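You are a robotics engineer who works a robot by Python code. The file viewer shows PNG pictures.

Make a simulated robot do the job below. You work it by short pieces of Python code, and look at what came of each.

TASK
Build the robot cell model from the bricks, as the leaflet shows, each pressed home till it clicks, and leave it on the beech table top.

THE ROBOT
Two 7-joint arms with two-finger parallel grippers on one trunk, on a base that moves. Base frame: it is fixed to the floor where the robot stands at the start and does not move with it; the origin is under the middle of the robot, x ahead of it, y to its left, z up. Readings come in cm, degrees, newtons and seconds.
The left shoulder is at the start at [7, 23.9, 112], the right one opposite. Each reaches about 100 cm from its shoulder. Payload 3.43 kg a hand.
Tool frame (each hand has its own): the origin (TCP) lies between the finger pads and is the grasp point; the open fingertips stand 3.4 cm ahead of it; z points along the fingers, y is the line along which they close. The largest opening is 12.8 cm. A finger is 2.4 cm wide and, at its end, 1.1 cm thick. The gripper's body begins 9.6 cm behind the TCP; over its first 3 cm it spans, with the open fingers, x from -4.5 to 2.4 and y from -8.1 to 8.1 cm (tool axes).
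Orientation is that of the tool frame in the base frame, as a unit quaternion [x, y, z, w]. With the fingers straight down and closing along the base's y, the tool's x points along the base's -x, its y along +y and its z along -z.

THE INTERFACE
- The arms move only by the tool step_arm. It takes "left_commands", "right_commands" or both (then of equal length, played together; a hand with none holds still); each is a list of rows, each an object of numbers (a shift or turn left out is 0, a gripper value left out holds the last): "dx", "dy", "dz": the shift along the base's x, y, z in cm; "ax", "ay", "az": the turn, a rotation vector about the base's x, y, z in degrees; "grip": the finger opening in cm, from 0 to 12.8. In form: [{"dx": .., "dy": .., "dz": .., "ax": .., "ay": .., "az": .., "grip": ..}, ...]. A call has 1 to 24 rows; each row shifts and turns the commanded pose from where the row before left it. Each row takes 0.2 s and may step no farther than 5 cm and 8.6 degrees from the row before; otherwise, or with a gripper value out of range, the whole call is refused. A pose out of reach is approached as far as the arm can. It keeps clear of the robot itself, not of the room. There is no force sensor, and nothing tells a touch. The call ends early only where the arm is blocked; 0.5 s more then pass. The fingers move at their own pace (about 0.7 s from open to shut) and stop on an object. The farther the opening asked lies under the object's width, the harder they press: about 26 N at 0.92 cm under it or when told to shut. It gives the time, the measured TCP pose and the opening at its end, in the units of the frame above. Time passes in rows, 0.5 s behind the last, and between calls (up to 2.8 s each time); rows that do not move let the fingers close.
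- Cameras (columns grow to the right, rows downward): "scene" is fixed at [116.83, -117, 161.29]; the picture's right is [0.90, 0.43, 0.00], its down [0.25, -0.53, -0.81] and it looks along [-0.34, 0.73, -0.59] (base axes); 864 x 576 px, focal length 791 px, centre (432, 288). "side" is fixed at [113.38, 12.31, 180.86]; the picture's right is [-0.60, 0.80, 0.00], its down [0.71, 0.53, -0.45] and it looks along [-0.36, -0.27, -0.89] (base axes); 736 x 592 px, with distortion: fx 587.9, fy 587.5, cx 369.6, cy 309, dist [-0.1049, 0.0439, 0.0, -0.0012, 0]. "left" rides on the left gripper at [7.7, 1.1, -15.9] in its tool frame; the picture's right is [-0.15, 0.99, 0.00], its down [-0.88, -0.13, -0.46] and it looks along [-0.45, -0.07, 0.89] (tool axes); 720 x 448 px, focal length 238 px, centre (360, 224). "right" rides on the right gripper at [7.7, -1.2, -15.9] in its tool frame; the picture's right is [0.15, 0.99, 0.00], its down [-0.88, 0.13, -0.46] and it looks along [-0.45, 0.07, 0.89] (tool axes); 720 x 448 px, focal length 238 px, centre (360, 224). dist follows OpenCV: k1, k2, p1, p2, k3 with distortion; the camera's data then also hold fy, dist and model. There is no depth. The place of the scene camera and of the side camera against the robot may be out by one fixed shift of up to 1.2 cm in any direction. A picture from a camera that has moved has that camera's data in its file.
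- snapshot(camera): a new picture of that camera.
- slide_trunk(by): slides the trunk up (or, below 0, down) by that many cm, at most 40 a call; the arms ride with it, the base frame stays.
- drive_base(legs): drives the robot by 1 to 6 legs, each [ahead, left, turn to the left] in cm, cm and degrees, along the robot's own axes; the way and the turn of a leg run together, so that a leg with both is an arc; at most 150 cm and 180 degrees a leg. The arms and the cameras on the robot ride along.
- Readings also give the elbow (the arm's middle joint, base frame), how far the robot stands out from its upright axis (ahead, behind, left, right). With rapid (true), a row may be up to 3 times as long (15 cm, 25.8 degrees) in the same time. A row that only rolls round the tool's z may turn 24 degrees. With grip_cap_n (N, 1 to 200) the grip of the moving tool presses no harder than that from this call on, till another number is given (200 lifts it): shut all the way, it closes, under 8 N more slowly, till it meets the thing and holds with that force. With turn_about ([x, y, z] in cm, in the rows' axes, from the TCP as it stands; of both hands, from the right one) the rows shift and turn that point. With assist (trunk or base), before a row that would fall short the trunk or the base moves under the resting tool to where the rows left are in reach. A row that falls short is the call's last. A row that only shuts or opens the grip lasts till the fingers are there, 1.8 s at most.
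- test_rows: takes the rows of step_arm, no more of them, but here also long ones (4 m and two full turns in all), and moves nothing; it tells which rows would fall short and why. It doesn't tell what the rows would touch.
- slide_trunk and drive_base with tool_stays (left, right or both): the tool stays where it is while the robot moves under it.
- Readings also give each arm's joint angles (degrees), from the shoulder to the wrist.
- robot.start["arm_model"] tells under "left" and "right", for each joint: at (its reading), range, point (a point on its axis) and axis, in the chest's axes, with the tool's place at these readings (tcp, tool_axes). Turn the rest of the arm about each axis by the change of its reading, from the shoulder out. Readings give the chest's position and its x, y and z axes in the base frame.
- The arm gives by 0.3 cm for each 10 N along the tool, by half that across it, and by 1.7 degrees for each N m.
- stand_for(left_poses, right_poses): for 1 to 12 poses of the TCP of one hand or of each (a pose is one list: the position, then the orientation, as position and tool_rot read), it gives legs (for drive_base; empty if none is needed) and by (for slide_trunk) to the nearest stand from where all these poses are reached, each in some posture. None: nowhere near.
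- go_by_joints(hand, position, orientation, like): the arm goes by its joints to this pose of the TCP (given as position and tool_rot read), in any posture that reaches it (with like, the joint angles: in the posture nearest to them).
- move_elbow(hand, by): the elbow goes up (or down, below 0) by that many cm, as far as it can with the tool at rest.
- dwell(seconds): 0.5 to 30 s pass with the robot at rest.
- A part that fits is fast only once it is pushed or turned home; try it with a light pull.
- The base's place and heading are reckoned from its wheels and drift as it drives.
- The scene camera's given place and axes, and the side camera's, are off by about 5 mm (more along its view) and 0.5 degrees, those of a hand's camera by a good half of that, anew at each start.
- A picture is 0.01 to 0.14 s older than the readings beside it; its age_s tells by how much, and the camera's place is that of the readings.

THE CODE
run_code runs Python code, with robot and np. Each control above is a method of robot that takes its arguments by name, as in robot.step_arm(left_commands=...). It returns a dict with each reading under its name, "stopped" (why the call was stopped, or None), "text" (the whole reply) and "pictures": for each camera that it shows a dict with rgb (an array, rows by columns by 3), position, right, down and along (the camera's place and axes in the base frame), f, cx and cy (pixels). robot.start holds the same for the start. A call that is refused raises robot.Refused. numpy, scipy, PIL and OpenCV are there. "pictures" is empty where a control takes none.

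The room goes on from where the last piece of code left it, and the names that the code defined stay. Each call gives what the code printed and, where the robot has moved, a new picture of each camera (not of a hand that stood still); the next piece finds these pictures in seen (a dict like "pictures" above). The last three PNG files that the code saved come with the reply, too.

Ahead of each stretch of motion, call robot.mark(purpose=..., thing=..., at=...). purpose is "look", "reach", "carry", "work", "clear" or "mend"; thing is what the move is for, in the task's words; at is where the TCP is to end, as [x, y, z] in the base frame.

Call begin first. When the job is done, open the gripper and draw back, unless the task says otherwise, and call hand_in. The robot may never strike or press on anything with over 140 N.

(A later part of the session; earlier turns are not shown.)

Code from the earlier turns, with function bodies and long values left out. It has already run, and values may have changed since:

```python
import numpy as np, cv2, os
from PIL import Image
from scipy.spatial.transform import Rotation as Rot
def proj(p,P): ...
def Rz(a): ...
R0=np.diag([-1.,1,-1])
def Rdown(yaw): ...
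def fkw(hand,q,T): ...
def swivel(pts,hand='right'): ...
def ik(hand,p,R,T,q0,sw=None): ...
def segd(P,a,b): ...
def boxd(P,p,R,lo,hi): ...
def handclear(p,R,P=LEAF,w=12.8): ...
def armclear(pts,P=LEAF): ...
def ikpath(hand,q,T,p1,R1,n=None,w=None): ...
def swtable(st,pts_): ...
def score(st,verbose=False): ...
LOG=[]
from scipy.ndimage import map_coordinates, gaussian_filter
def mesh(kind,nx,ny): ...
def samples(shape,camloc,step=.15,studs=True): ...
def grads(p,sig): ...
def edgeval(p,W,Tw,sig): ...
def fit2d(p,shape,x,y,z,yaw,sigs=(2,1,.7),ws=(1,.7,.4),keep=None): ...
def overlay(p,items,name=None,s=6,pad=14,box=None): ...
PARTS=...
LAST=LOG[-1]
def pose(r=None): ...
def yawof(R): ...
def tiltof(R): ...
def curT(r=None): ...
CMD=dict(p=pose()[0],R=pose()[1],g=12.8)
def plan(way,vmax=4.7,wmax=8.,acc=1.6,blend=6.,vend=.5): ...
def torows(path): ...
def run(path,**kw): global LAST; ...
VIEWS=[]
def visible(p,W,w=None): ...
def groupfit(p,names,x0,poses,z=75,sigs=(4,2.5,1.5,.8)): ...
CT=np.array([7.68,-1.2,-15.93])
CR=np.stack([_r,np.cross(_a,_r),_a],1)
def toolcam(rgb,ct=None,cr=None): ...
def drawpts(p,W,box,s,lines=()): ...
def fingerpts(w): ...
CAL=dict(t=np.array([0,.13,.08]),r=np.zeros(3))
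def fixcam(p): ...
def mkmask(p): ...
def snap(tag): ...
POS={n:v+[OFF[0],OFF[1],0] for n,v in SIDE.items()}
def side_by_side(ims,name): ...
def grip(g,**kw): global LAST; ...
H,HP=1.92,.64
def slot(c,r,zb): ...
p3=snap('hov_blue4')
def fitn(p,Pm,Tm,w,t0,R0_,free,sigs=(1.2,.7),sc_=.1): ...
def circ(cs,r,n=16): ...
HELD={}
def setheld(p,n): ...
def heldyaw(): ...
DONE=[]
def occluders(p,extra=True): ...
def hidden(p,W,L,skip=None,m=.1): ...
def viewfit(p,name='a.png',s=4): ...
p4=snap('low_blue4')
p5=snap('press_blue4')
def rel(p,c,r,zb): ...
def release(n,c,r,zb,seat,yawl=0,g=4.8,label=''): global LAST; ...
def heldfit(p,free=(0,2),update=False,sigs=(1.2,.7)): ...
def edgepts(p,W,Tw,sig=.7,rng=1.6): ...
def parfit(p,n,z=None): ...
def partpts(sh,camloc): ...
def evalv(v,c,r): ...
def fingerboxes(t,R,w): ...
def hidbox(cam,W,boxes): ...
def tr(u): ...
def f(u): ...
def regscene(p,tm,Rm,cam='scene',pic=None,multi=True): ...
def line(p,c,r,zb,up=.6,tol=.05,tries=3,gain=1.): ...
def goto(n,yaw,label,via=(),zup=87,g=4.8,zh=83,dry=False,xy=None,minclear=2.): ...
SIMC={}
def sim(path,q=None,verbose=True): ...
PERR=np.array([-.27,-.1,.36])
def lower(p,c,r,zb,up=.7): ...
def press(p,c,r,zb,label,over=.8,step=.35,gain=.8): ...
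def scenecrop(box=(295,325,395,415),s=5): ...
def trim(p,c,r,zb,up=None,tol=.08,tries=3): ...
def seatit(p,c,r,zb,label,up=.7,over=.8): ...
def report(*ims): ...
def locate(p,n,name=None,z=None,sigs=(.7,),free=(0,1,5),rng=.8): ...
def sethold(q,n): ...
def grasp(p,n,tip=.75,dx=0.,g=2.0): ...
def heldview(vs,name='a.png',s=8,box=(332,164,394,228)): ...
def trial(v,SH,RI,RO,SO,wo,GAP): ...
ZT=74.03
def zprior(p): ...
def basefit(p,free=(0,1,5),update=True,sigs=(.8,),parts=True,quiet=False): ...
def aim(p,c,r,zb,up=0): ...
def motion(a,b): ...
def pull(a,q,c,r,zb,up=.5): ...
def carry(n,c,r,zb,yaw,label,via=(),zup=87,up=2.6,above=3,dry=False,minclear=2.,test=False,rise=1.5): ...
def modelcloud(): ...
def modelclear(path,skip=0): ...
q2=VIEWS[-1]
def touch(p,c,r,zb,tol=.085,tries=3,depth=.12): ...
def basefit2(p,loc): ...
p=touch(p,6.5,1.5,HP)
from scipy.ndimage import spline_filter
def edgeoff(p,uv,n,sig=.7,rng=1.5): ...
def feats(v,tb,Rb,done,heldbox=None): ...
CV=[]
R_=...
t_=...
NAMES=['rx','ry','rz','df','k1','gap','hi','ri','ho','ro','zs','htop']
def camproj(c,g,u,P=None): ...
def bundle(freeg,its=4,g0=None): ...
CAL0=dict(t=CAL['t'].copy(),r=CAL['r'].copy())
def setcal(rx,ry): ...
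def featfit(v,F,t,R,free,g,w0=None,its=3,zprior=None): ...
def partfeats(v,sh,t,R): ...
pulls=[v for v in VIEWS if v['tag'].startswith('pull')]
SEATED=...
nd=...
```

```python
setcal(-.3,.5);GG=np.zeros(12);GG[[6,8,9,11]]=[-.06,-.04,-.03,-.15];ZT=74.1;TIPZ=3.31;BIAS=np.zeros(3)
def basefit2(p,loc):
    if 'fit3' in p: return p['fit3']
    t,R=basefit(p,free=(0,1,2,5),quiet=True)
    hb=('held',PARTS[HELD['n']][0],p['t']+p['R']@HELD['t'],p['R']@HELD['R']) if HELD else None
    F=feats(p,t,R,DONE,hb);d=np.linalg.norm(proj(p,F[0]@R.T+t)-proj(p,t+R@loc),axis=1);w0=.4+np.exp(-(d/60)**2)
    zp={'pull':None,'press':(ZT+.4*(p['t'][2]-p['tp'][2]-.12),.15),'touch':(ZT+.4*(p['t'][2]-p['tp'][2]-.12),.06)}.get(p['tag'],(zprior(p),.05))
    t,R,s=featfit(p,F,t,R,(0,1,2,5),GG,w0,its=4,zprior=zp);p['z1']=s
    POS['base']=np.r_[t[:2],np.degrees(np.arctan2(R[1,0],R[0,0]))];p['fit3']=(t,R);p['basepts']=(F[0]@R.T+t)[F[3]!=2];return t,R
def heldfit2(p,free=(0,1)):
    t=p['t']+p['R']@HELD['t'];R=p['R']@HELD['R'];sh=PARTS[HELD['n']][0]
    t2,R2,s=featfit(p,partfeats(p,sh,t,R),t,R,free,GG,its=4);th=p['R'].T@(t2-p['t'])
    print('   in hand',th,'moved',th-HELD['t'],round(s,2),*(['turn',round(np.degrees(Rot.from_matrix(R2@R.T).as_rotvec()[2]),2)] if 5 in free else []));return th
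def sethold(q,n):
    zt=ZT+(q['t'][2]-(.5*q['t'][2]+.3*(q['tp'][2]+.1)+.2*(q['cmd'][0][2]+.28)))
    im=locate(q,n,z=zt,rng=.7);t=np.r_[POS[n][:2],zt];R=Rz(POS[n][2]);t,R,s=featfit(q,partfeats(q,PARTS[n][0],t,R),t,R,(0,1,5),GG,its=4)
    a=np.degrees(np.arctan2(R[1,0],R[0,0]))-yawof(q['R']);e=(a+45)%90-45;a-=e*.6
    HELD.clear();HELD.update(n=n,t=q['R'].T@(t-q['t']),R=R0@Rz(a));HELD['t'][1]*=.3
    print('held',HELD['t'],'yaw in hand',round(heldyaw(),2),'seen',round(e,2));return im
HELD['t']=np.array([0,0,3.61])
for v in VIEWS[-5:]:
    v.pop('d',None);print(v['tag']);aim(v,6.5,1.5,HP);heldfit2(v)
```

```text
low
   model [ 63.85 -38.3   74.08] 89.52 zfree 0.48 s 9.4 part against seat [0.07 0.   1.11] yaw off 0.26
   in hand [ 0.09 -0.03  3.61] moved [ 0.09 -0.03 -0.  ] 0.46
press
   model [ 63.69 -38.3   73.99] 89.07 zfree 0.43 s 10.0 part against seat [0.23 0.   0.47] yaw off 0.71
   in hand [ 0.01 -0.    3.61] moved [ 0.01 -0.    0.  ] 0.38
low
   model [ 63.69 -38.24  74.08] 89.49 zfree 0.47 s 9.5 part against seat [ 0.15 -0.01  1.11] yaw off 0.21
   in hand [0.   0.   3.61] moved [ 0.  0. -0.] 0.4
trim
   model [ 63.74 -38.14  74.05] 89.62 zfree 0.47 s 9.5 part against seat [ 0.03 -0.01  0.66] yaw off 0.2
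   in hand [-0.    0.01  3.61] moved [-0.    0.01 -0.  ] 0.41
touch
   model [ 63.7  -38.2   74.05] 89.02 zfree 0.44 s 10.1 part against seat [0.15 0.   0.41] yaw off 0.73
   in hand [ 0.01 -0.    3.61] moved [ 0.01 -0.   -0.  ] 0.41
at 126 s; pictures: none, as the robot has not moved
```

```python
def relfit(A,Bv,free):
    tA,RA=A['fit3'];F=feats(A,tA,RA,DONE);cA=dict(v=A,t=tA,R=RA,F=F);u0=np.zeros(6)
    def meas(c,u):
        uv=camproj(c,GG,u);tt=camproj(c,GG,u,F[0]+.02*F[1])-uv;tt/=np.linalg.norm(tt,axis=1)[:,None];n=np.stack([tt[:,1],-tt[:,0]],1);return uv,n
    uvA,nA=meas(cA,u0);dA,gA,okA=edgeoff(A,uvA,nA,rng=1.2)
    tB=Bv['fit3'][0];RB=Bv['R']@A['R'].T@RA;cB=dict(v=Bv,t=tB,R=RB,F=F);u=np.zeros(6)
    for it in range(6):
        uv,n=meas(cB,u);d,gB,ok=edgeoff(Bv,uv+dA[:,None]*n,n,rng=1.5 if it<3 else .8);e=uv+d[:,None]*n
        res=lambda u:((camproj(cB,GG,u)-e)*n).sum(1);r0=res(u);J=np.stack([(res(u+np.eye(6)[k]*1e-4)-r0)/1e-4 for k in free],1)
        w=(ok*okA*np.minimum(np.minimum(gA,gB)/20,1))**2/(1+(r0/.2)**2);u[list(free)]+=np.linalg.solve(J.T@(J*w[:,None]),-J.T@(w*r0))
    t=tB+u[:3];R=Rot.from_rotvec(np.radians(u[3:])).as_matrix()@RB;loc=np.array([-3.2,1.6,HP])
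    print(A['tag'],Bv['tag'],'rot',u[3:],'seat in tool',A['R'].T@(tA+RA@loc-A['t']),'->',Bv['R'].T@(t+R@loc-Bv['t']),'rms',np.sqrt((w*r0**2).sum()/w.sum()).round(3))
for fr in((0,1,2),(0,1,2,5),(0,1,2,3,4,5)): relfit(VIEWS[-2],VIEWS[-1],fr)
for fr in((0,1,2),(0,1,2,3,4,5)): relfit(VIEWS[-3],VIEWS[-2],fr)
side_by_side([np.array(Image.fromarray(v['rgb']).crop((270,105,460,245)).resize((760,560),Image.BICUBIC)) for v in VIEWS[-2:]],'a.png')
```

```text
trim touch rot [0. 0. 0.] seat in tool [-0.03 -0.01  4.27] -> [-0.09  0.    4.02] rms 0.262
trim touch rot [ 0.    0.   -0.41] seat in tool [-0.03 -0.01  4.27] -> [-0.12  0.02  3.97] rms 0.25
trim touch rot [ 1.12 -1.62  0.01] seat in tool [-0.03 -0.01  4.27] -> [-0.05  0.01  4.17] rms 0.156
low trim rot [0. 0. 0.] seat in tool [-0.15 -0.01  4.72] -> [-0.03 -0.02  4.3 ] rms 0.142
low trim rot [-0.01  0.07 -0.03] seat in tool [-0.15 -0.01  4.72] -> [-0.03 -0.02  4.29] rms 0.14
at 126 s; pictures: a.png
```

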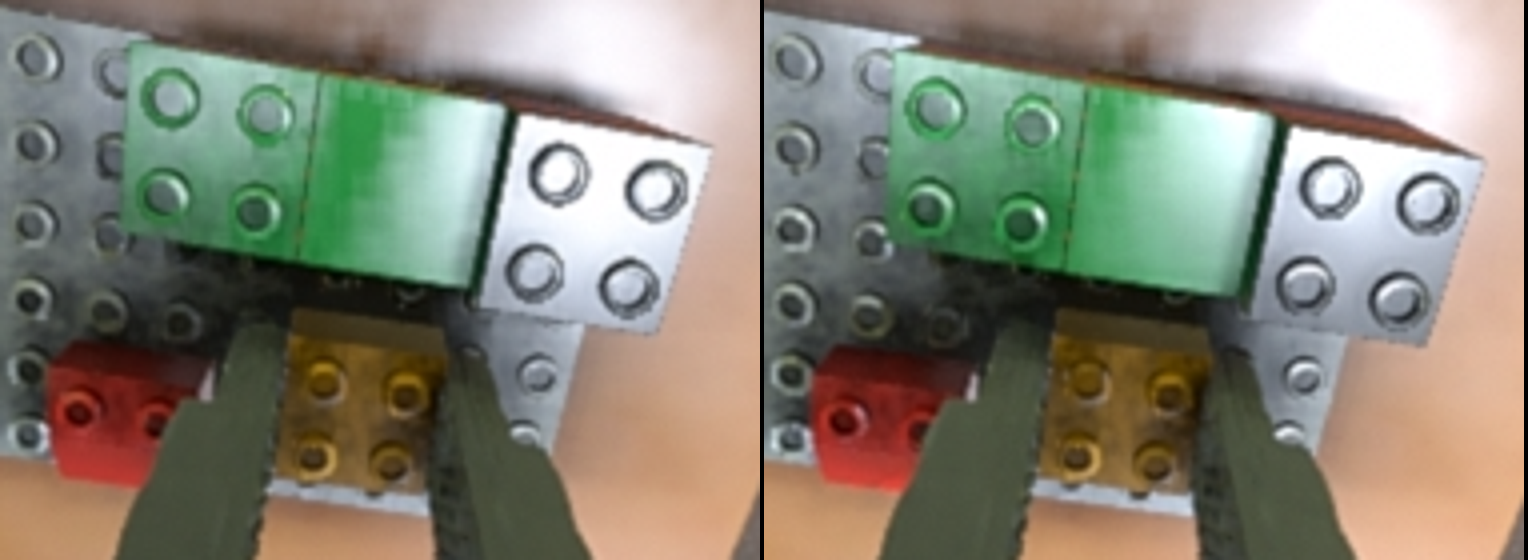

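```python
def relfit(A,Bv,loc,done,free=(0,1,2,3,4,5),tB=None,quiet=False):
    tA,RA=A['fit3'];F=feats(A,tA,RA,done);cA=dict(v=A,t=tA,R=RA,F=F);u0=np.zeros(6)
    def meas(c,u):
        uv=camproj(c,GG,u);tt=camproj(c,GG,u,F[0]+.02*F[1])-uv;tt/=np.linalg.norm(tt,axis=1)[:,None];n=np.stack([tt[:,1],-tt[:,0]],1);return uv,n
    uvA,nA=meas(cA,u0);dA,gA,okA=edgeoff(A,uvA,nA,rng=1.2)
    tB,RB=Bv['fit3'];cB=dict(v=Bv,t=tB,R=RB,F=F);u=np.zeros(6)
    for it in range(7):
        uv,n=meas(cB,u);d,gB,ok=edgeoff(Bv,uv+dA[:,None]*n,n,rng=1.5 if it<4 else .8);e=uv+d[:,None]*n
        res=lambda u:((camproj(cB,GG,u)-e)*n).sum(1);r0=res(u);J=np.stack([(res(u+np.eye(6)[k]*1e-4)-r0)/1e-4 for k in free],1)
        w=(ok*okA*np.minimum(np.minimum(gA,gB)/20,1))**2/(1+(r0/.2)**2);u[list(free)]+=np.linalg.solve(J.T@(J*w[:,None]),-J.T@(w*r0))
    t=tB+u[:3];R=Rot.from_rotvec(np.radians(u[3:])).as_matrix()@RB;sB=Bv['R'].T@(t+R@loc-Bv['t'])
    if not quiet: print('  ',A['tag'],Bv['tag'],'model lean',np.degrees(R[:2,2]),'z',round(t[2]-tA[2],2),'seat in tool',A['R'].T@(tA+RA@loc-A['t']),'->',sB,'rms',np.sqrt((w*r0**2).sum()/w.sum()).round(2))
    return t,R,sB
def getfit(v,nd,b):
    if 'fit3' not in v:
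        t,R=np.array(b[:3]),Rz(b[3]);v['fit3']=featfit(v,feats(v,t,R,DONE[:nd]),t,R,(0,1,2,5),GG,its=5)[:2]
print('orange');relfit(VIEWS[-5],VIEWS[-4],np.array([-3.2,1.6,HP]),DONE)
getfit(p4,0,[63.5,-37.89,74.1,88.3]);getfit(p5,0,[63.6,-37.99,73.95,88.3]);print('blue4');relfit(p4,p5,np.array([0,-3.2,HP]),[])
getfit(VIEWS[11],1,[63.63,-37.89,74.25,88.14]);getfit(VIEWS[12],1,[63.7,-37.88,74.2,88.14]);print('blue1 fail');relfit(VIEWS[11],VIEWS[12],np.array([-6.4,-3.2,HP]),DONE[:1])
for i,v in enumerate(VIEWS):
    if v['tag']=='press' and 'fit' in v:
        A=VIEWS[i-1];nd=v['fit'][0][1]
        for x in(A,v): getfit(x,nd,[*(x['fit'][1]+[0,0,.1]),np.degrees(np.arctan2(x['fit'][2][1,0],x['fit'][2][0,0]))])
        print(DONE[nd][0]);relfit(A,v,DONE[nd][2],DONE[:nd])
s=regscene(VIEWS[-1],*VIEWS[-1]['fit3']);Image.fromarray(drawpts(s,s['W'][::2],(282,325,395,415),9)).save('a.png')
```

```text
orange
   low press model lean [-1.58 -0.98] z -0.08 seat in tool [-0.07  0.01  4.72] -> [-0.14  0.02  4.18] rms 0.15
blue4
   low_blue4 press_blue4 model lean [0.87 0.47] z -0.16 seat in tool [-0.03  0.08  4.75] -> [-0.07  0.03  4.16] rms 0.13
blue1 fail
   hov2 press model lean [-1.23 -0.76] z -0.17 seat in tool [-0.03  0.36  4.87] -> [ 0.01 -0.1   3.93] rms 0.13
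gtile
   trim press model lean [-0.25 -0.43] z -0.04 seat in tool [ 0.07 -0.01  4.08] -> [ 0.01 -0.02  3.35] rms 0.14
blk1
   low press model lean [-1.21 -1.16] z 0.05 seat in tool [-0.01 -0.03  4.88] -> [-0.11 -0.    4.03] rms 0.17
rs
   trim press model lean [-1.02  0.28] z 0.34 seat in tool [ 0.68 -0.03  4.98] -> [ 0.59 -0.02  4.16] rms 0.24
at 126 s; pictures: a.png
```

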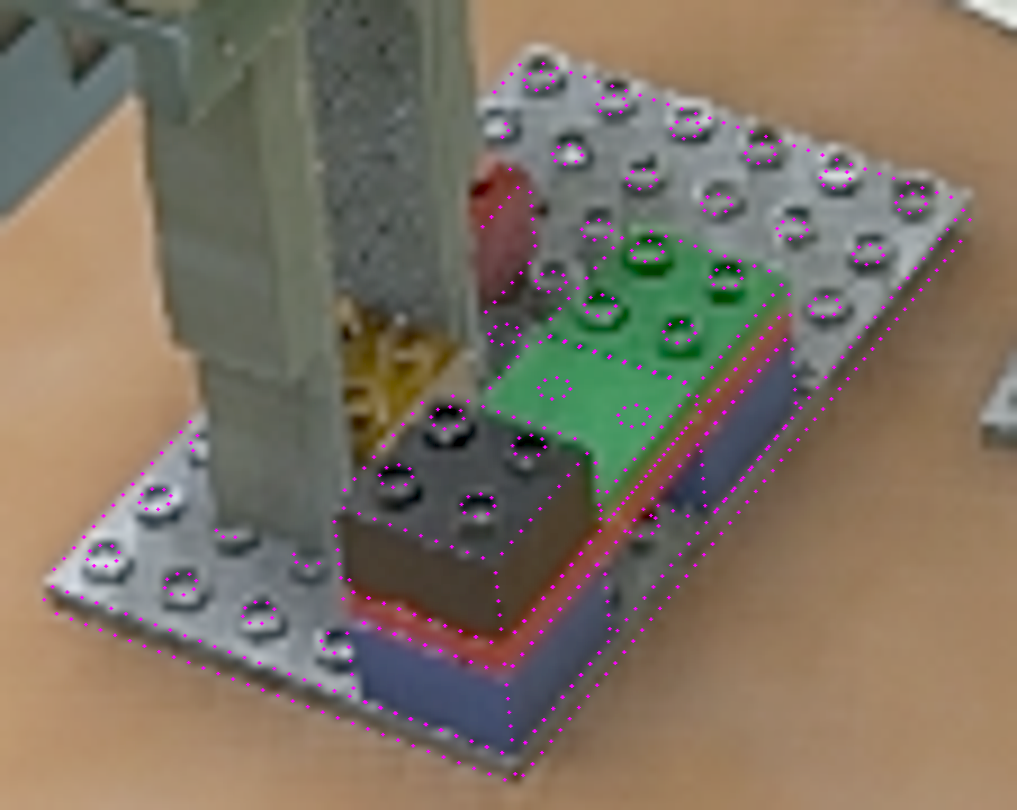

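```python
p=VIEWS[-1];R=CMD['R'];b=CMD['p'].copy()
run([(b+[0,0,.3],R,2.0),(b+[0,0,.3],R,3.9),(b+[0,0,.95],R,3.9),(b+[0,0,.95],R,3.9),(b+[0,0,.95],R,2.0)])
p=snap('regrip');HELD['t']=np.array([0,0,4.2]);aim(p,6.5,1.5,HP)
HELD['t'][2]+=p['d'][2]-.4;HELD['t'][0]=heldfit2(p)[0];p.pop('d');aim(p,6.5,1.5,HP);print(HELD['t'])
relfit(VIEWS[-3],p,np.array([-3.2,1.6,HP]),DONE);viewfit(p)
```

```text
t128.1 pos [ 62.1  -41.25  79.38] err [-0.23  0.04  0.41] yaw 179.77 tilt [ 0.23 -0.12] w 3.08 q [-16  95 -82 118 -20 -24 -26] sw 101 chest 134.42
regrip tool by cam - cmd [-0.07 -0.06  0.39] - read [ 0.16 -0.1  -0.01] yaw 179.66 tilt [ 0.31 -0.22]
   model [ 63.82 -38.15  74.03] 89.59 zfree 0.39 s 9.9 part against seat [ 0.03 -0.    0.5 ] yaw off 0.17
   in hand [0.02 0.   4.3 ] moved [ 0.02  0.   -0.  ] 0.34
   model [ 63.82 -38.15  74.03] 89.59 zfree 0.39 s 9.9 part against seat [ 0.05 -0.    0.4 ] yaw off 0.17
[0.02 0.   4.3 ]
   trim regrip model lean [-0.77 -0.5 ] z -0.06 seat in tool [-0.03 -0.01  4.27] -> [ 0.03 -0.    4.78] rms 0.14
at 128 s; pictures: scene, right, side, a.png
```

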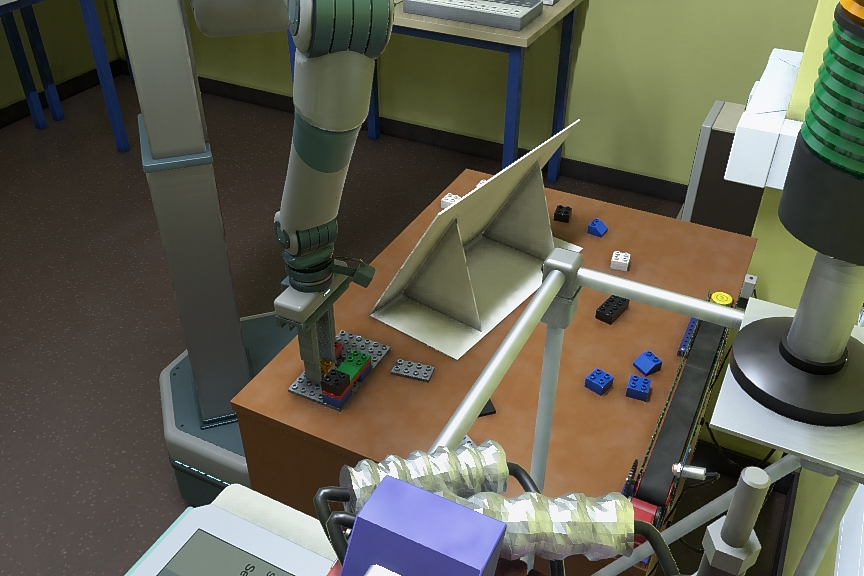

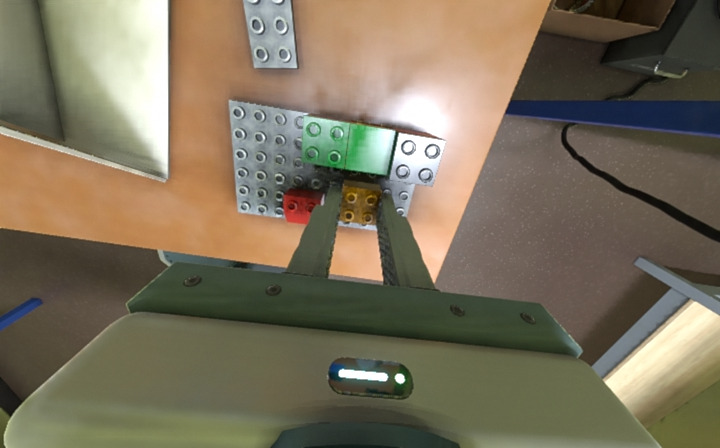

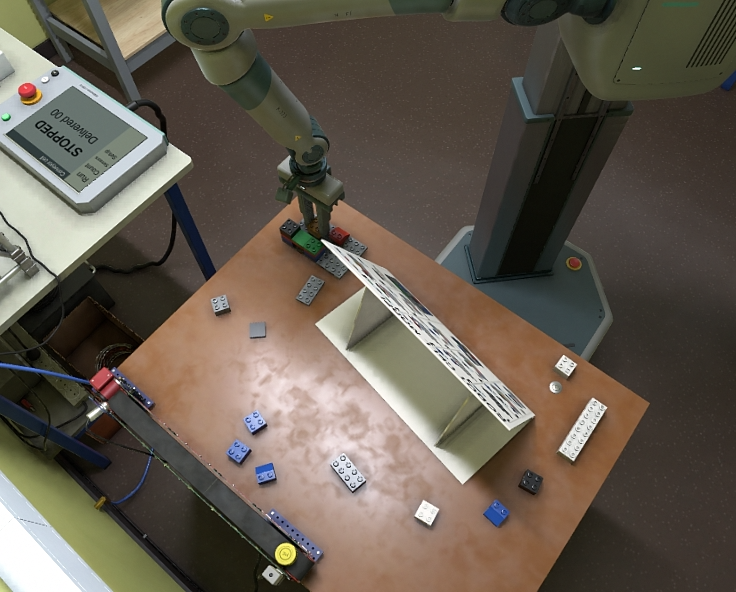

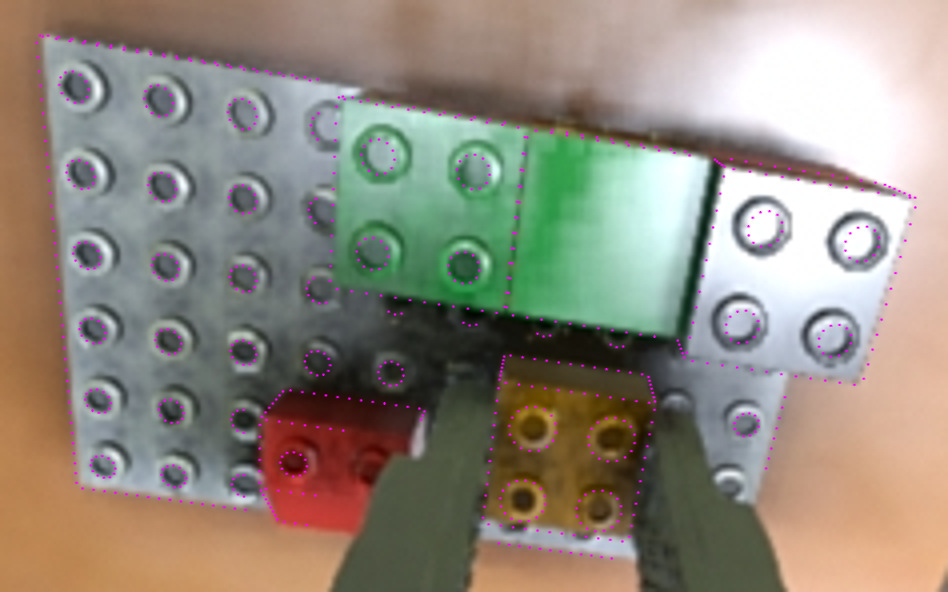

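```python
def home(p,c,r,zb,label,zs,over=.8,ref=None):
    """straight down from where the part rests on the studs"""
    a=np.r_[CMD['p'][:2],zs];robot.mark(purpose='work',thing=label,at=[float(x) for x in a+PERR]);z1=CMD['p'][2];n=max(2,int(np.ceil((z1-(zs-over))/.35)))
    path=[(np.r_[a[:2],z],CMD['R'],CMD['g']) for z in np.linspace(z1,zs-over,n+1)[1:]];run(path+[path[-1]])
    q=snap('press');aim(q,c,r,zb);t,R,sB=relfit(ref or p,q,np.array([(4.5-c)*1.6,(2.5-r)*1.6,zb]),DONE);th=heldfit2(q)
    q['slip']=HELD['t'][0]-th[0];q['gap']=sB[2]-HELD['t'][2];print('   gap',round(q['gap'],2),'slip sign',round(q['slip'],2));viewfit(q);return a,q
seat,q=home(p,6.5,1.5,HP,'orange 2x2 brick',CMD['p'][2]-.45)
seat,ok=pull(seat,q,6.5,1.5,HP)
report(scenecrop())
```

```text
t129.5 pos [ 62.1  -41.39  78.84] err [-0.23 -0.1   1.12] yaw 179.66 tilt [ 0.11 -0.11] w 3.08 q [-16  95 -82 117 -20 -24 -26] sw 101 chest 134.53
press tool by cam - cmd [-0.14 -0.06  1.23] - read [0.09 0.04 0.11] yaw 179.54 tilt [ 0.12 -0.08]
   model [ 63.75 -38.13  74.  ] 89.59 zfree 0.43 s 10.2 part against seat [ 0.07 -0.03  0.02] yaw off 0.05
   regrip press model lean [-0.9  -0.49] z 0.0 seat in tool [-0.03 -0.    4.7 ] -> [-0.01 -0.01  4.33] rms 0.14
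   in hand [-0.01 -0.    4.3 ] moved [-0.03 -0.    0.  ] 0.36
   gap 0.03 slip sign 0.03
t130.5 pos [ 62.11 -41.32  79.43] err [-0.22 -0.03  0.32] yaw 179.89 tilt [ 0.46 -0.12] w 3.08 q [-16  96 -82 118 -20 -24 -26] sw 101 chest 134.4
pull tool by cam - cmd [-0.1  -0.05  0.51] - read [ 0.12 -0.02  0.2 ] yaw 179.65 tilt [ 0.29 -0.07]
   model [ 63.78 -38.12  74.68] 89.74 zfree 0.42 s 10.1 part against seat [ 0.06 -0.03  0.01] yaw off 0.02
hand rose 0.63 model scale 1.0007 shift [-0.04 -0.  ] 0.99 HOLDS
at 131 s; pictures: scene, side, a.png
```

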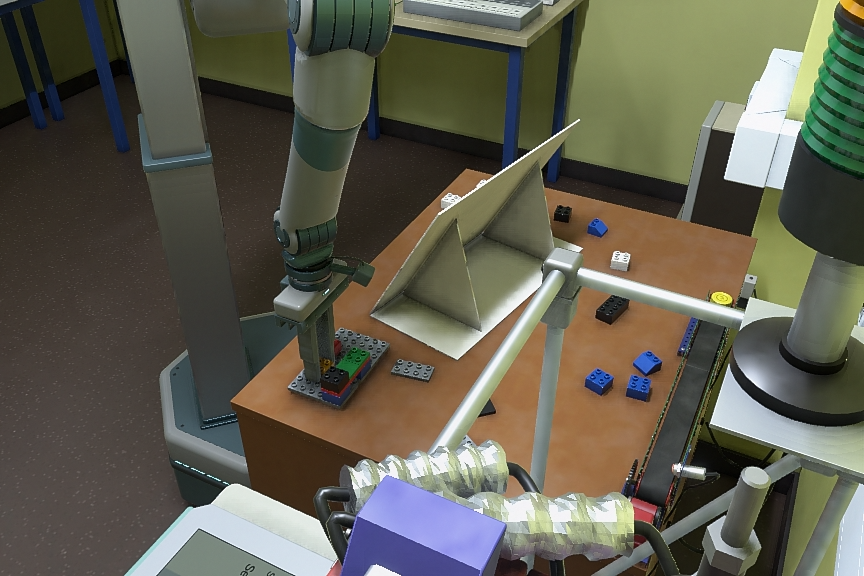

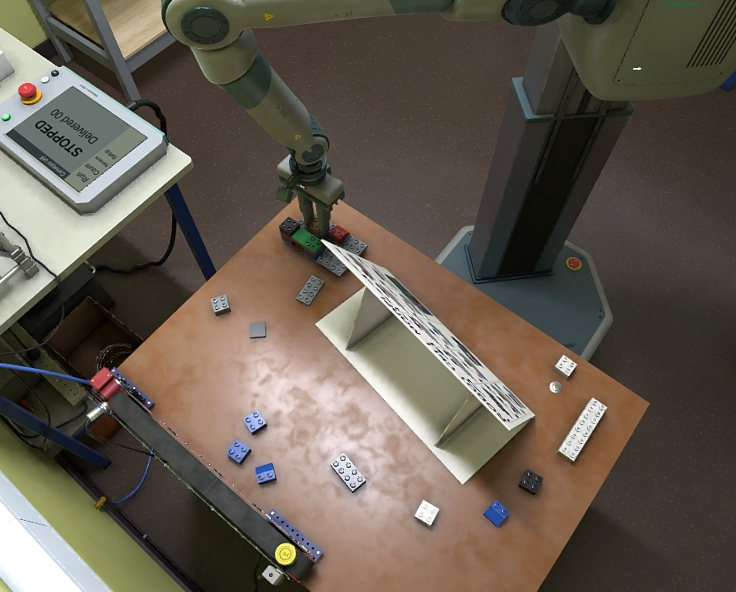

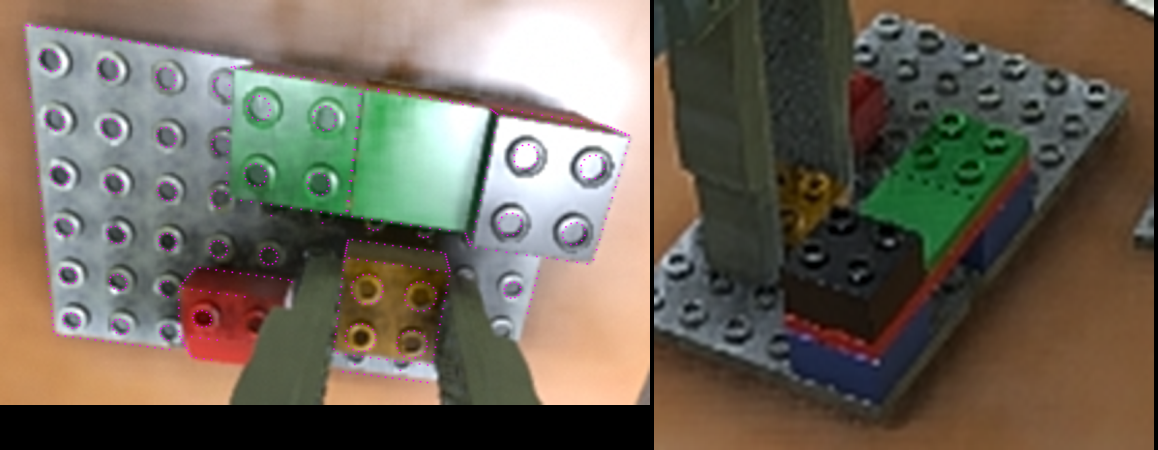

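```python
def basefit2(p,loc):
    if 'fit3' in p: return p['fit3']
    t,R=basefit(p,free=(0,1,2,5),quiet=True)
    hb=('held',PARTS[HELD['n']][0],p['t']+p['R']@HELD['t'],p['R']@HELD['R']) if HELD else None
    F=feats(p,t,R,DONE,hb);d=np.linalg.norm(proj(p,F[0]@R.T+t)-proj(p,t+R@loc),axis=1);w0=.4+np.exp(-(d/60)**2)
    zp={'pull':None,'press':(ZT-.05+.4*(p['t'][2]-p['tp'][2]-.12),.15),'touch':(ZT-.05+.4*(p['t'][2]-p['tp'][2]-.12),.08)}.get(p['tag'],(zprior(p),.06))
    t,R,s=featfit(p,F,t,R,(0,1,2,3,4,5),GG,w0,its=5,zprior=zp,tprior=.5 if p['tag'] not in('touch','press','pull') else 1.2);p['z1']=s
    POS['base']=np.r_[t[:2],np.degrees(np.arctan2(R[1,0],R[0,0]))];p['fit3']=(t,R);p['basepts']=(F[0]@R.T+t)[F[3]!=2];return t,R
def featfit(v,F,t,R,free,g,w0=None,its=3,zprior=None,tprior=None):
    c=dict(v=v,t=t.copy(),R=R.copy(),F=F);u=np.zeros(6)
    for it in range(its):
        uv=camproj(c,g,u);tt=camproj(c,g,u,F[0]+.02*F[1])-uv;tt/=np.linalg.norm(tt,axis=1)[:,None];n=np.stack([tt[:,1],-tt[:,0]],1)
        d,gm,ok=edgeoff(v,uv,n,rng=1.5 if it<its-1 else 1.2);e=uv+d[:,None]*n;w_=(ok*np.minimum(gm/20,1))**2*(1 if w0 is None else w0)
        for sub in range(2):
            res=lambda u:((camproj(c,g,u)-e)*n).sum(1);r0=res(u);J=np.stack([(res(u+np.eye(6)[k]*1e-4)-r0)/1e-4 for k in free],1)
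            w=w_/(1+(r0/.4)**2)/1.5**2;Hs=J.T@(J*w[:,None])+1e-6*np.eye(len(free));b=-J.T@(w*r0)
            if zprior is not None: j=free.index(2);Hs[j,j]+=1/zprior[1]**2;b[j]-=(t[2]+u[2]-zprior[0])/zprior[1]**2
            if tprior:
                for k in(3,4): j=free.index(k);Hs[j,j]+=1/tprior**2;b[j]-=u[k]/tprior**2
            u[list(free)]+=np.linalg.solve(Hs,b)
    return t+u[:3],Rot.from_rotvec(np.radians(u[3:])).as_matrix()@R,np.sqrt((w_*np.minimum(r0**2,.64)).sum()/w_.sum())
def aim(p,c,r,zb,up=0):
    loc=np.array([(4.5-c)*1.6,(2.5-r)*1.6,zb]);t,R=basefit2(p,loc);d=p['t']+p['R']@HELD['t']-(t+R@loc)-BIAS
    dy=(POS['base'][2]-yawof(p['R'])-heldyaw()+45)%90-45
    if 'd' not in p: print('   model',t,round(POS['base'][2],2),'lean',np.degrees(R[:2,2]),f"rms {p.get('z1',0):.2f}",'| part against seat',d,'yaw off',round(-dy,2))
    p['d']=d;p['mz']=t[2]-ZT;Rc=Rdown(yawof(p['cmd'][1])+dy*.7)
    return p['cmd'][0]-d+[0,0,up]+(p['cmd'][1]-Rc)@HELD['t']*[1,1,0],Rc
for v in VIEWS[-8:]:
    v.pop('d',None);v.pop('fit3',None);HELD['t']=np.array([0,0,4.3 if v in VIEWS[-3:] else 3.61]) if False else np.array([0,0,4.3 if any(v is x for x in VIEWS[-3:]) else 3.61]);print(v['tag'],end='');aim(v,6.5,1.5,HP)
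def goto(n,yaw,label,via=(),zup=87,g=4.8,zh=83,dry=False,xy=None,minclear=2.,R=None,rise=2.5):
    v=POS[n] if xy is None else xy;R=Rdown(yaw) if R is None else R
    way=[(CMD['p']+[0,0,rise],CMD['R'],CMD['g']),(np.r_[CMD['p'][:2],zup],None,None)]+[(w[:3],Rdown(w[3]) if len(w)>3 else None,None) for w in via]+[([v[0],v[1],zh+3.5],R,g),([v[0],v[1],zh],None,None)]
    path=plan(way,wmax=8.4);sim(path);cl=modelclear(path,skip=3);print('clear of model',cl)
    if dry: return path
    assert min(SIMC.values())>minclear and cl>.6,SIMC
    robot.mark(purpose='reach',thing=label,at=[float(v[0]),float(v[1]),78.]);run(path);return snap('h_'+n)
release('orange',6.5,1.5,HP,seat,g=3.9,label='orange 2x2 brick')
p=goto('blk24',POS['blk24'][2]+90,'black 2x4 brick',zup=86.5,zh=83,g=8.,via=[[84,-43,87],[96,-28,87]])
side_by_side([locate(p,'blk24'),scenecrop()],'a.png')
```

```text
low   model [ 63.81 -38.31  74.08] 89.28 lean [0.64 0.46] rms 0.43 | part against seat [0.11 0.   1.06] yaw off 0.51
press   model [ 63.72 -38.31  74.  ] 89.09 lean [-0.68 -0.45] rms 0.35 | part against seat [0.21 0.02 0.5 ] yaw off 0.68
low   model [ 63.66 -38.25  74.08] 89.25 lean [0.64 0.34] rms 0.43 | part against seat [ 0.2  -0.02  1.07] yaw off 0.46
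trim   model [ 63.71 -38.15  74.05] 89.38 lean [0.59 0.41] rms 0.42 | part against seat [ 0.07 -0.02  0.62] yaw off 0.44
touch   model [ 63.72 -38.2   74.02] 89.09 lean [-0.72 -0.34] rms 0.34 | part against seat [0.13 0.01 0.48] yaw off 0.67
regrip   model [ 63.81 -38.14  74.03] 89.55 lean [0.21 0.17] rms 0.37 | part against seat [ 0.04 -0.01  0.39] yaw off 0.21
press   model [ 63.77 -38.14  74.01] 89.61 lean [-0.6  -0.33] rms 0.39 | part against seat [ 0.04 -0.02  0.04] yaw off 0.02
pull   model [ 63.8  -38.12  74.68] 89.73 lean [-0.44 -0.36] rms 0.39 | part against seat [ 0.03 -0.02  0.04] yaw off 0.02
released orange 3.85 None
rows 19 clear {'up': 29.2, 'fore': 14.2, 'fing': 12.4, 'body': 8.0, 'cam': 11.6, 'fl': 10.9} margin -16 j 1 end q [-82 149  -9  75  11  23  18] sw 95 err 0.01
clear of model 3.7
t135.5 pos [ 97.29 -18.64  86.98] err [ -2.15 -14.33   3.98] yaw 167.03 tilt [-0.14 -0.21] w 7.36 q [-66 122  -2  88 -51  23  49] sw 70 chest 134.83
h_blk24 tool by cam - cmd [ -2.1  -14.44   4.34] - read [ 0.04 -0.11  0.36] yaw 166.98 tilt [-0.03 -0.16]
blk24 at [99.38 -4.86 76.25] moved [-0.06 -0.56  2.15] scores [10.2, 10.0, 10.0]
at 136 s; pictures: scene, right, side, a.png
```

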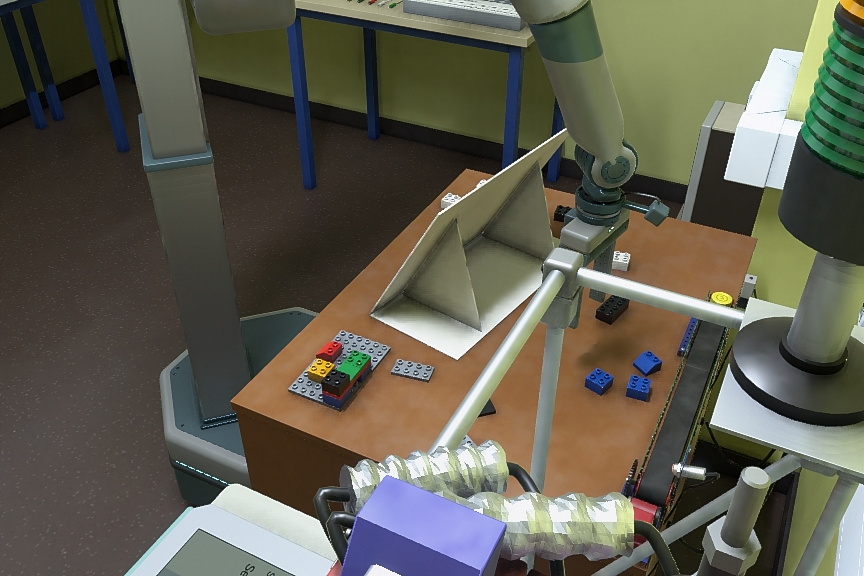

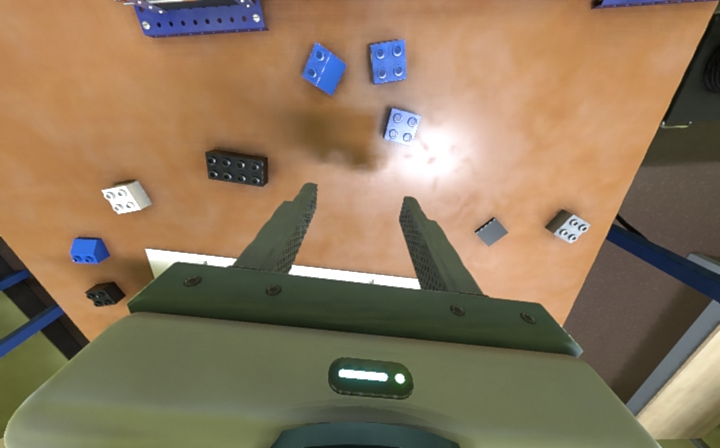

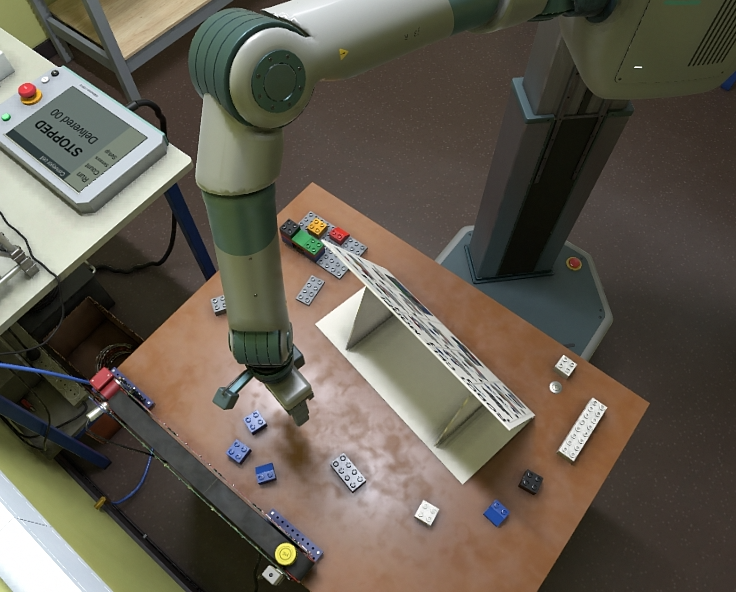

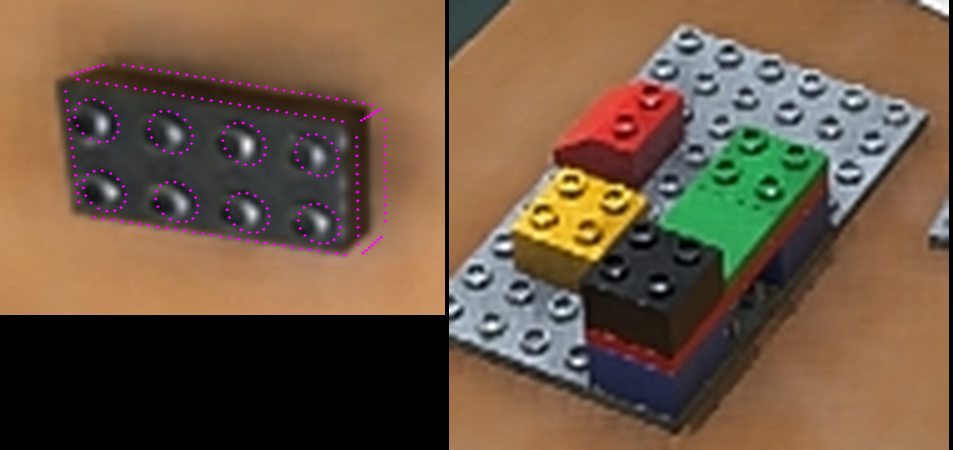

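```python
print(LAST['text'][:900])
T=curT();q_=np.array(LAST['right_joint angles']);p_,R_,pts,_=fkw('right',q_,T)
for sw in range(70,-21,-10):
    q_,e=ik('right',p_,R_,T,q_,sw);pts=fkw('right',q_,T)[2];print(sw,np.round(q_).astype(int),pts[3],{k:round(float(v),1) for k,v in armclear(pts).items()})
```

```text
clock: 135.5
left_position: [64.44, 50.21, 126.95]
left_tool_rot: [-0.377, 0.926, 0.0, -0.001]
left_width: 12.79
left_joint angles: [99.0, 16.6, -79.7, 73.6, -85.3, 104.7, -121.7]
left_elbow: [31.66, 54.63, 142.09]
right_position: [97.29, -18.64, 86.98]
right_tool_rot: [0.994, -0.113, 0.001, -0.002]
right_width: 7.36
right_joint angles: [-66.0, 121.8, -2.2, 87.5, -50.6, 23.3, 48.9]
right_elbow: [83.04, -25.93, 141.08]
right hand out of reach, approached as far as the arm can: row 14 (row 14: joint 1 at its end (1 is at the shoulder); short by 2.2 cm and 0.0 degrees)
right joints allow a turn about the tool's z of: [120.0, -230.0]
trunk travel left (down, up): [-82.8, 11.2]
robot x, y, heading: [20.06, -2.86, 44.4]
stands out: [74.2, 29.9, 40.8, 73.5]
chest position: [20.6, -2.55, 134.83]
chest axes: [[0.717, 0.6971, -0.0041], [-0.6971, 0.717, 0.0019], [0.0043, 0.0015, 1.0]]
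70 [-66 122  -2  87 -51  23  49] [ 82.93 -26.03 140.98] {'up': 32.5, 'fore': 17.8}
60 [-66 116   6  87 -65  30  58] [ 81.98 -29.7  139.38] {'up': 31.4, 'fore': 17.8}
50 [-70 110  17  87 -76  37  63] [ 80.81 -33.   137.21] {'up': 29.9, 'fore': 17.8}
40 [-79 104  34  87 -84  45  65] [ 79.45 -35.82 134.54] {'up': 28.2, 'fore': 17.7}
30 [-101  100   64   87  -91   52   65] [ 77.95 -38.08 131.45] {'up': 26.2, 'fore': 17.5}
20 [-138   99  108   87  -97   60   65] [ 76.35 -39.71 128.03] {'up': 23.9, 'fore': 16.9}
10 [-164  103  141   87 -103   67   63] [ 74.7  -40.66 124.38] {'up': 21.4, 'fore': 15.7}
0 [-175  108  160   87 -108   75   61] [ 73.05 -40.9  120.62] {'up': 18.6, 'fore': 13.8}
-10 [-179  114  172   87 -114   82   58] [ 71.46 -40.43 116.86] {'up': 15.6, 'fore': 11.6}
-20 [-180  120  180   87 -120   89   55] [ 69.96 -39.25 113.21] {'up': 12.6, 'fore': 9.2}
at 136 s; pictures: none, as the robot has not moved
```

```python
CMD.update(p=pose()[0]-[-.25,-.05,.2],R=Rdown(167.1),g=7.4)
POS['blk24']=np.array([99.35,-4.45,75.5])
q0=np.array(LAST['right_joint angles'])
def jsim(q0,q1,n=30):
    T=curT();P=[];worst={};tl=0
    for s in np.linspace(0,1,n):
        p_,R_,pts,_=fkw('right',q0+(q1-q0)*s,T);P.append(p_);tl=max(tl,np.degrees(np.arccos(-R_[2,2])))
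        for k,v in {**armclear(pts),**handclear(p_,R_,w=8)}.items(): worst[k]=round(float(min(worst.get(k,99),v)),1)
    P=np.array(P);dev=max(segd(x[None],P[0],P[-1]+1e-6) for x in P)
    return P,worst,dev,tl
for z in(87,92):
 for sw in(-5,15,30):
  for yaw in(165.5,-14.5):
    q1,e=ik('right',np.array([99.4,-4.4,z]),Rdown(yaw),curT(),[60,50,-80,70,-100,70,70 if yaw>0 else -110],sw)
    P,w,dev,tl=jsim(q0,q1);print(z,sw,yaw,np.round(q1).astype(int),'dev',round(dev,1),'tilt',round(tl),'zmin',P[:,2].min().round(1),'mid',P[15],'clr',min(w.values()))
```

```text
code68:8: RuntimeWarning: invalid value encountered in arccos
  p_,R_,pts,_=fkw('right',q0+(q1-q0)*s,T);P.append(p_);tl=max(tl,np.degrees(np.arccos(-R_[2,2])))
87 -5 165.5 [  40   62  -53   79 -110   78   71] dev 13.7 tilt 5 zmin 84.1 mid [ 96.41 -30.93  88.75] clr 12.7
87 -5 -14.5 [  40   62  -53   79 -110   78 -109] dev 13.7 tilt 5 zmin 84.0 mid [ 96.4  -30.93  88.74] clr 9.4
87 15 165.5 [ 64  65 -91  79 -96  64  74] dev 16.8 tilt 8 zmin 82.0 mid [ 94.49 -33.27  87.03] clr 13.2
87 15 -14.5 [  64   65  -91   79  -96   64 -106] dev 16.8 tilt 8 zmin 82.0 mid [ 94.48 -33.27  87.02] clr 8.9
87 30 165.5 [  83   63 -121   79  -86   53   75] dev 18.9 tilt 12 zmin 79.1 mid [ 91.63 -33.8   83.79] clr 11.5
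87 30 -14.5 [  83   63 -121   79  -86   53 -105] dev 18.9 tilt 12 zmin 79.1 mid [ 91.62 -33.8   83.79] clr 7.8
92 -5 165.5 [  45   65  -55   84 -107   81   73] dev 12.9 tilt 6 zmin 87.4 mid [ 96.07 -29.35  90.77] clr 14.4
92 -5 -14.5 [  45   65  -55   84 -107   81 -107] dev 12.9 tilt 6 zmin 87.4 mid [ 96.06 -29.35  90.77] clr 9.9
92 15 165.5 [ 73  68 -97  84 -94  67  76] dev 16.3 tilt 9 zmin 85.3 mid [ 94.08 -31.84  88.75] clr 12.6
92 15 -14.5 [  73   68  -97   84  -94   67 -104] dev 16.3 tilt 9 zmin 85.2 mid [ 94.07 -31.84  88.75] clr 8.8
92 30 165.5 [  94   64 -128   84  -84   56   76] dev 18.2 tilt 14 zmin 81.7 mid [ 91.06 -31.89  85.01] clr 10.4
92 30 -14.5 [  94   64 -128   84  -84   56 -104] dev 18.1 tilt 14 zmin 81.7 mid [ 91.05 -31.89  85.01] clr 7.1
at 136 s; pictures: none, as the robot has not moved
```

```python
def byjoints(pos,R,like):
    global LAST
    r=robot.go_by_joints(hand='right',position=[float(x) for x in pos],orientation=[float(x) for x in Rot.from_matrix(R).as_quat()],like=[float(x) for x in like]);LAST=r
    p_,R_=pose();print(r['clock'],r['stopped'],p_,round(yawof(R_),1),tiltof(R_),r['right_joint angles']);CMD.update(p=np.array(pos,float),R=R)
def run(path,**kw):
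    global LAST
    rows=torows(path)
    nch=int(np.ceil(len(rows)/24));k=int(np.ceil(len(rows)/nch))
    for i in range(0,len(rows),k):
        r=robot.step_arm(right_commands=rows[i:i+k],**kw);LAST=r;LOG.append({a:b for a,b in r.items() if a!='pictures'})
        p,R,g=path[min(i+k,len(rows))-1];CMD.update(p=p,R=R,g=g)
        short=[l for l in r['text'].split('\n') if 'out of reach' in l or 'short' in l]
        if r['stopped'] or short:
            p,R=pose();CMD.update(p=p-[-.25,-.05,.2],R=Rdown(yawof(R)));raise RuntimeError(f"{r['stopped']} {short} at {p} q {r['right_joint angles']}")
    p,R=pose()
    print(f"t{r['clock']} pos {p} err {p-CMD['p']} yaw {yawof(R):.1f} w {r['right_width']} q {np.round(r['right_joint angles']).astype(int)} sw {swivel(fkw('right',r['right_joint angles'],curT())[2]):.0f}")
    return r
def snap(tag):
    p=robot.snapshot(camera='right')['pictures']['right'];t,R=pose()
    p['tp']=t;p['tR']=R;p['tag']=tag;p['w']=LAST['right_width'];p['cmd']=(CMD['p'].copy(),CMD['R'].copy());fixcam(p);mkmask(p);VIEWS.append(p)
    print('  ',tag,'cam-cmd',p['t']-CMD['p'],'tilt',tiltof(p['R']));return p
robot.mark(purpose='reach',thing='black 2x4 brick',at=[99.4,-4.4,78.2])
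byjoints([99.5,-4.4,87.5],Rdown(165.5),[42,62,-55,79,-110,78,71])
path=plan([([99.5,-4.4,83],Rdown(165.5),8.)]);sim(path);run(path);p=snap('h_blk24')
side_by_side([locate(p,'blk24')]+[locate(p,n) for n in('white1','blue2','bs1')],'a.png')
```

```text
141.3 None [99.43 -4.4  87.45] 165.6 [-0.03 -0.23] [39.6, 62.4, -51.8, 80.6, -109.6, 78.2, 71.3]
rows 3 clear {'up': 10.4, 'fore': 10.9, 'fing': 18.7, 'body': 14.5, 'cam': 19.2, 'fl': 13.8} margin 38 j 6 end q [  38   59  -53   74 -111   74   69] sw -5 err 0.01
t142.7 pos [99.45 -4.46 83.02] err [-0.05 -0.06  0.02] yaw 165.5 w 7.97 q [  39   60  -55   76 -110   73   70] sw -3
   h_blk24 cam-cmd [ 0.   -0.17  0.11] tilt [-0.06 -0.12]
blk24 at [99.46 -4.44 77.84] moved [0.11 0.01 2.34] scores [7.6, 7.6, 7.6]
white1 at [96.99 10.46  6.76] moved [ 0.16 -0.26  1.16] scores [10.2, 10.2, 10.2]
blue2 at [102.36 -23.76 -18.4 ] moved [-0.03 -0.19  0.04] scores [13.9, 12.5, 9.8]
bs1 at [ 108.24  -16.14 -125.5 ] moved [-0.09 -0.17  0.08] scores [11.6, 11.6, 7.7]
at 143 s; pictures: scene, right, side, a.png
```

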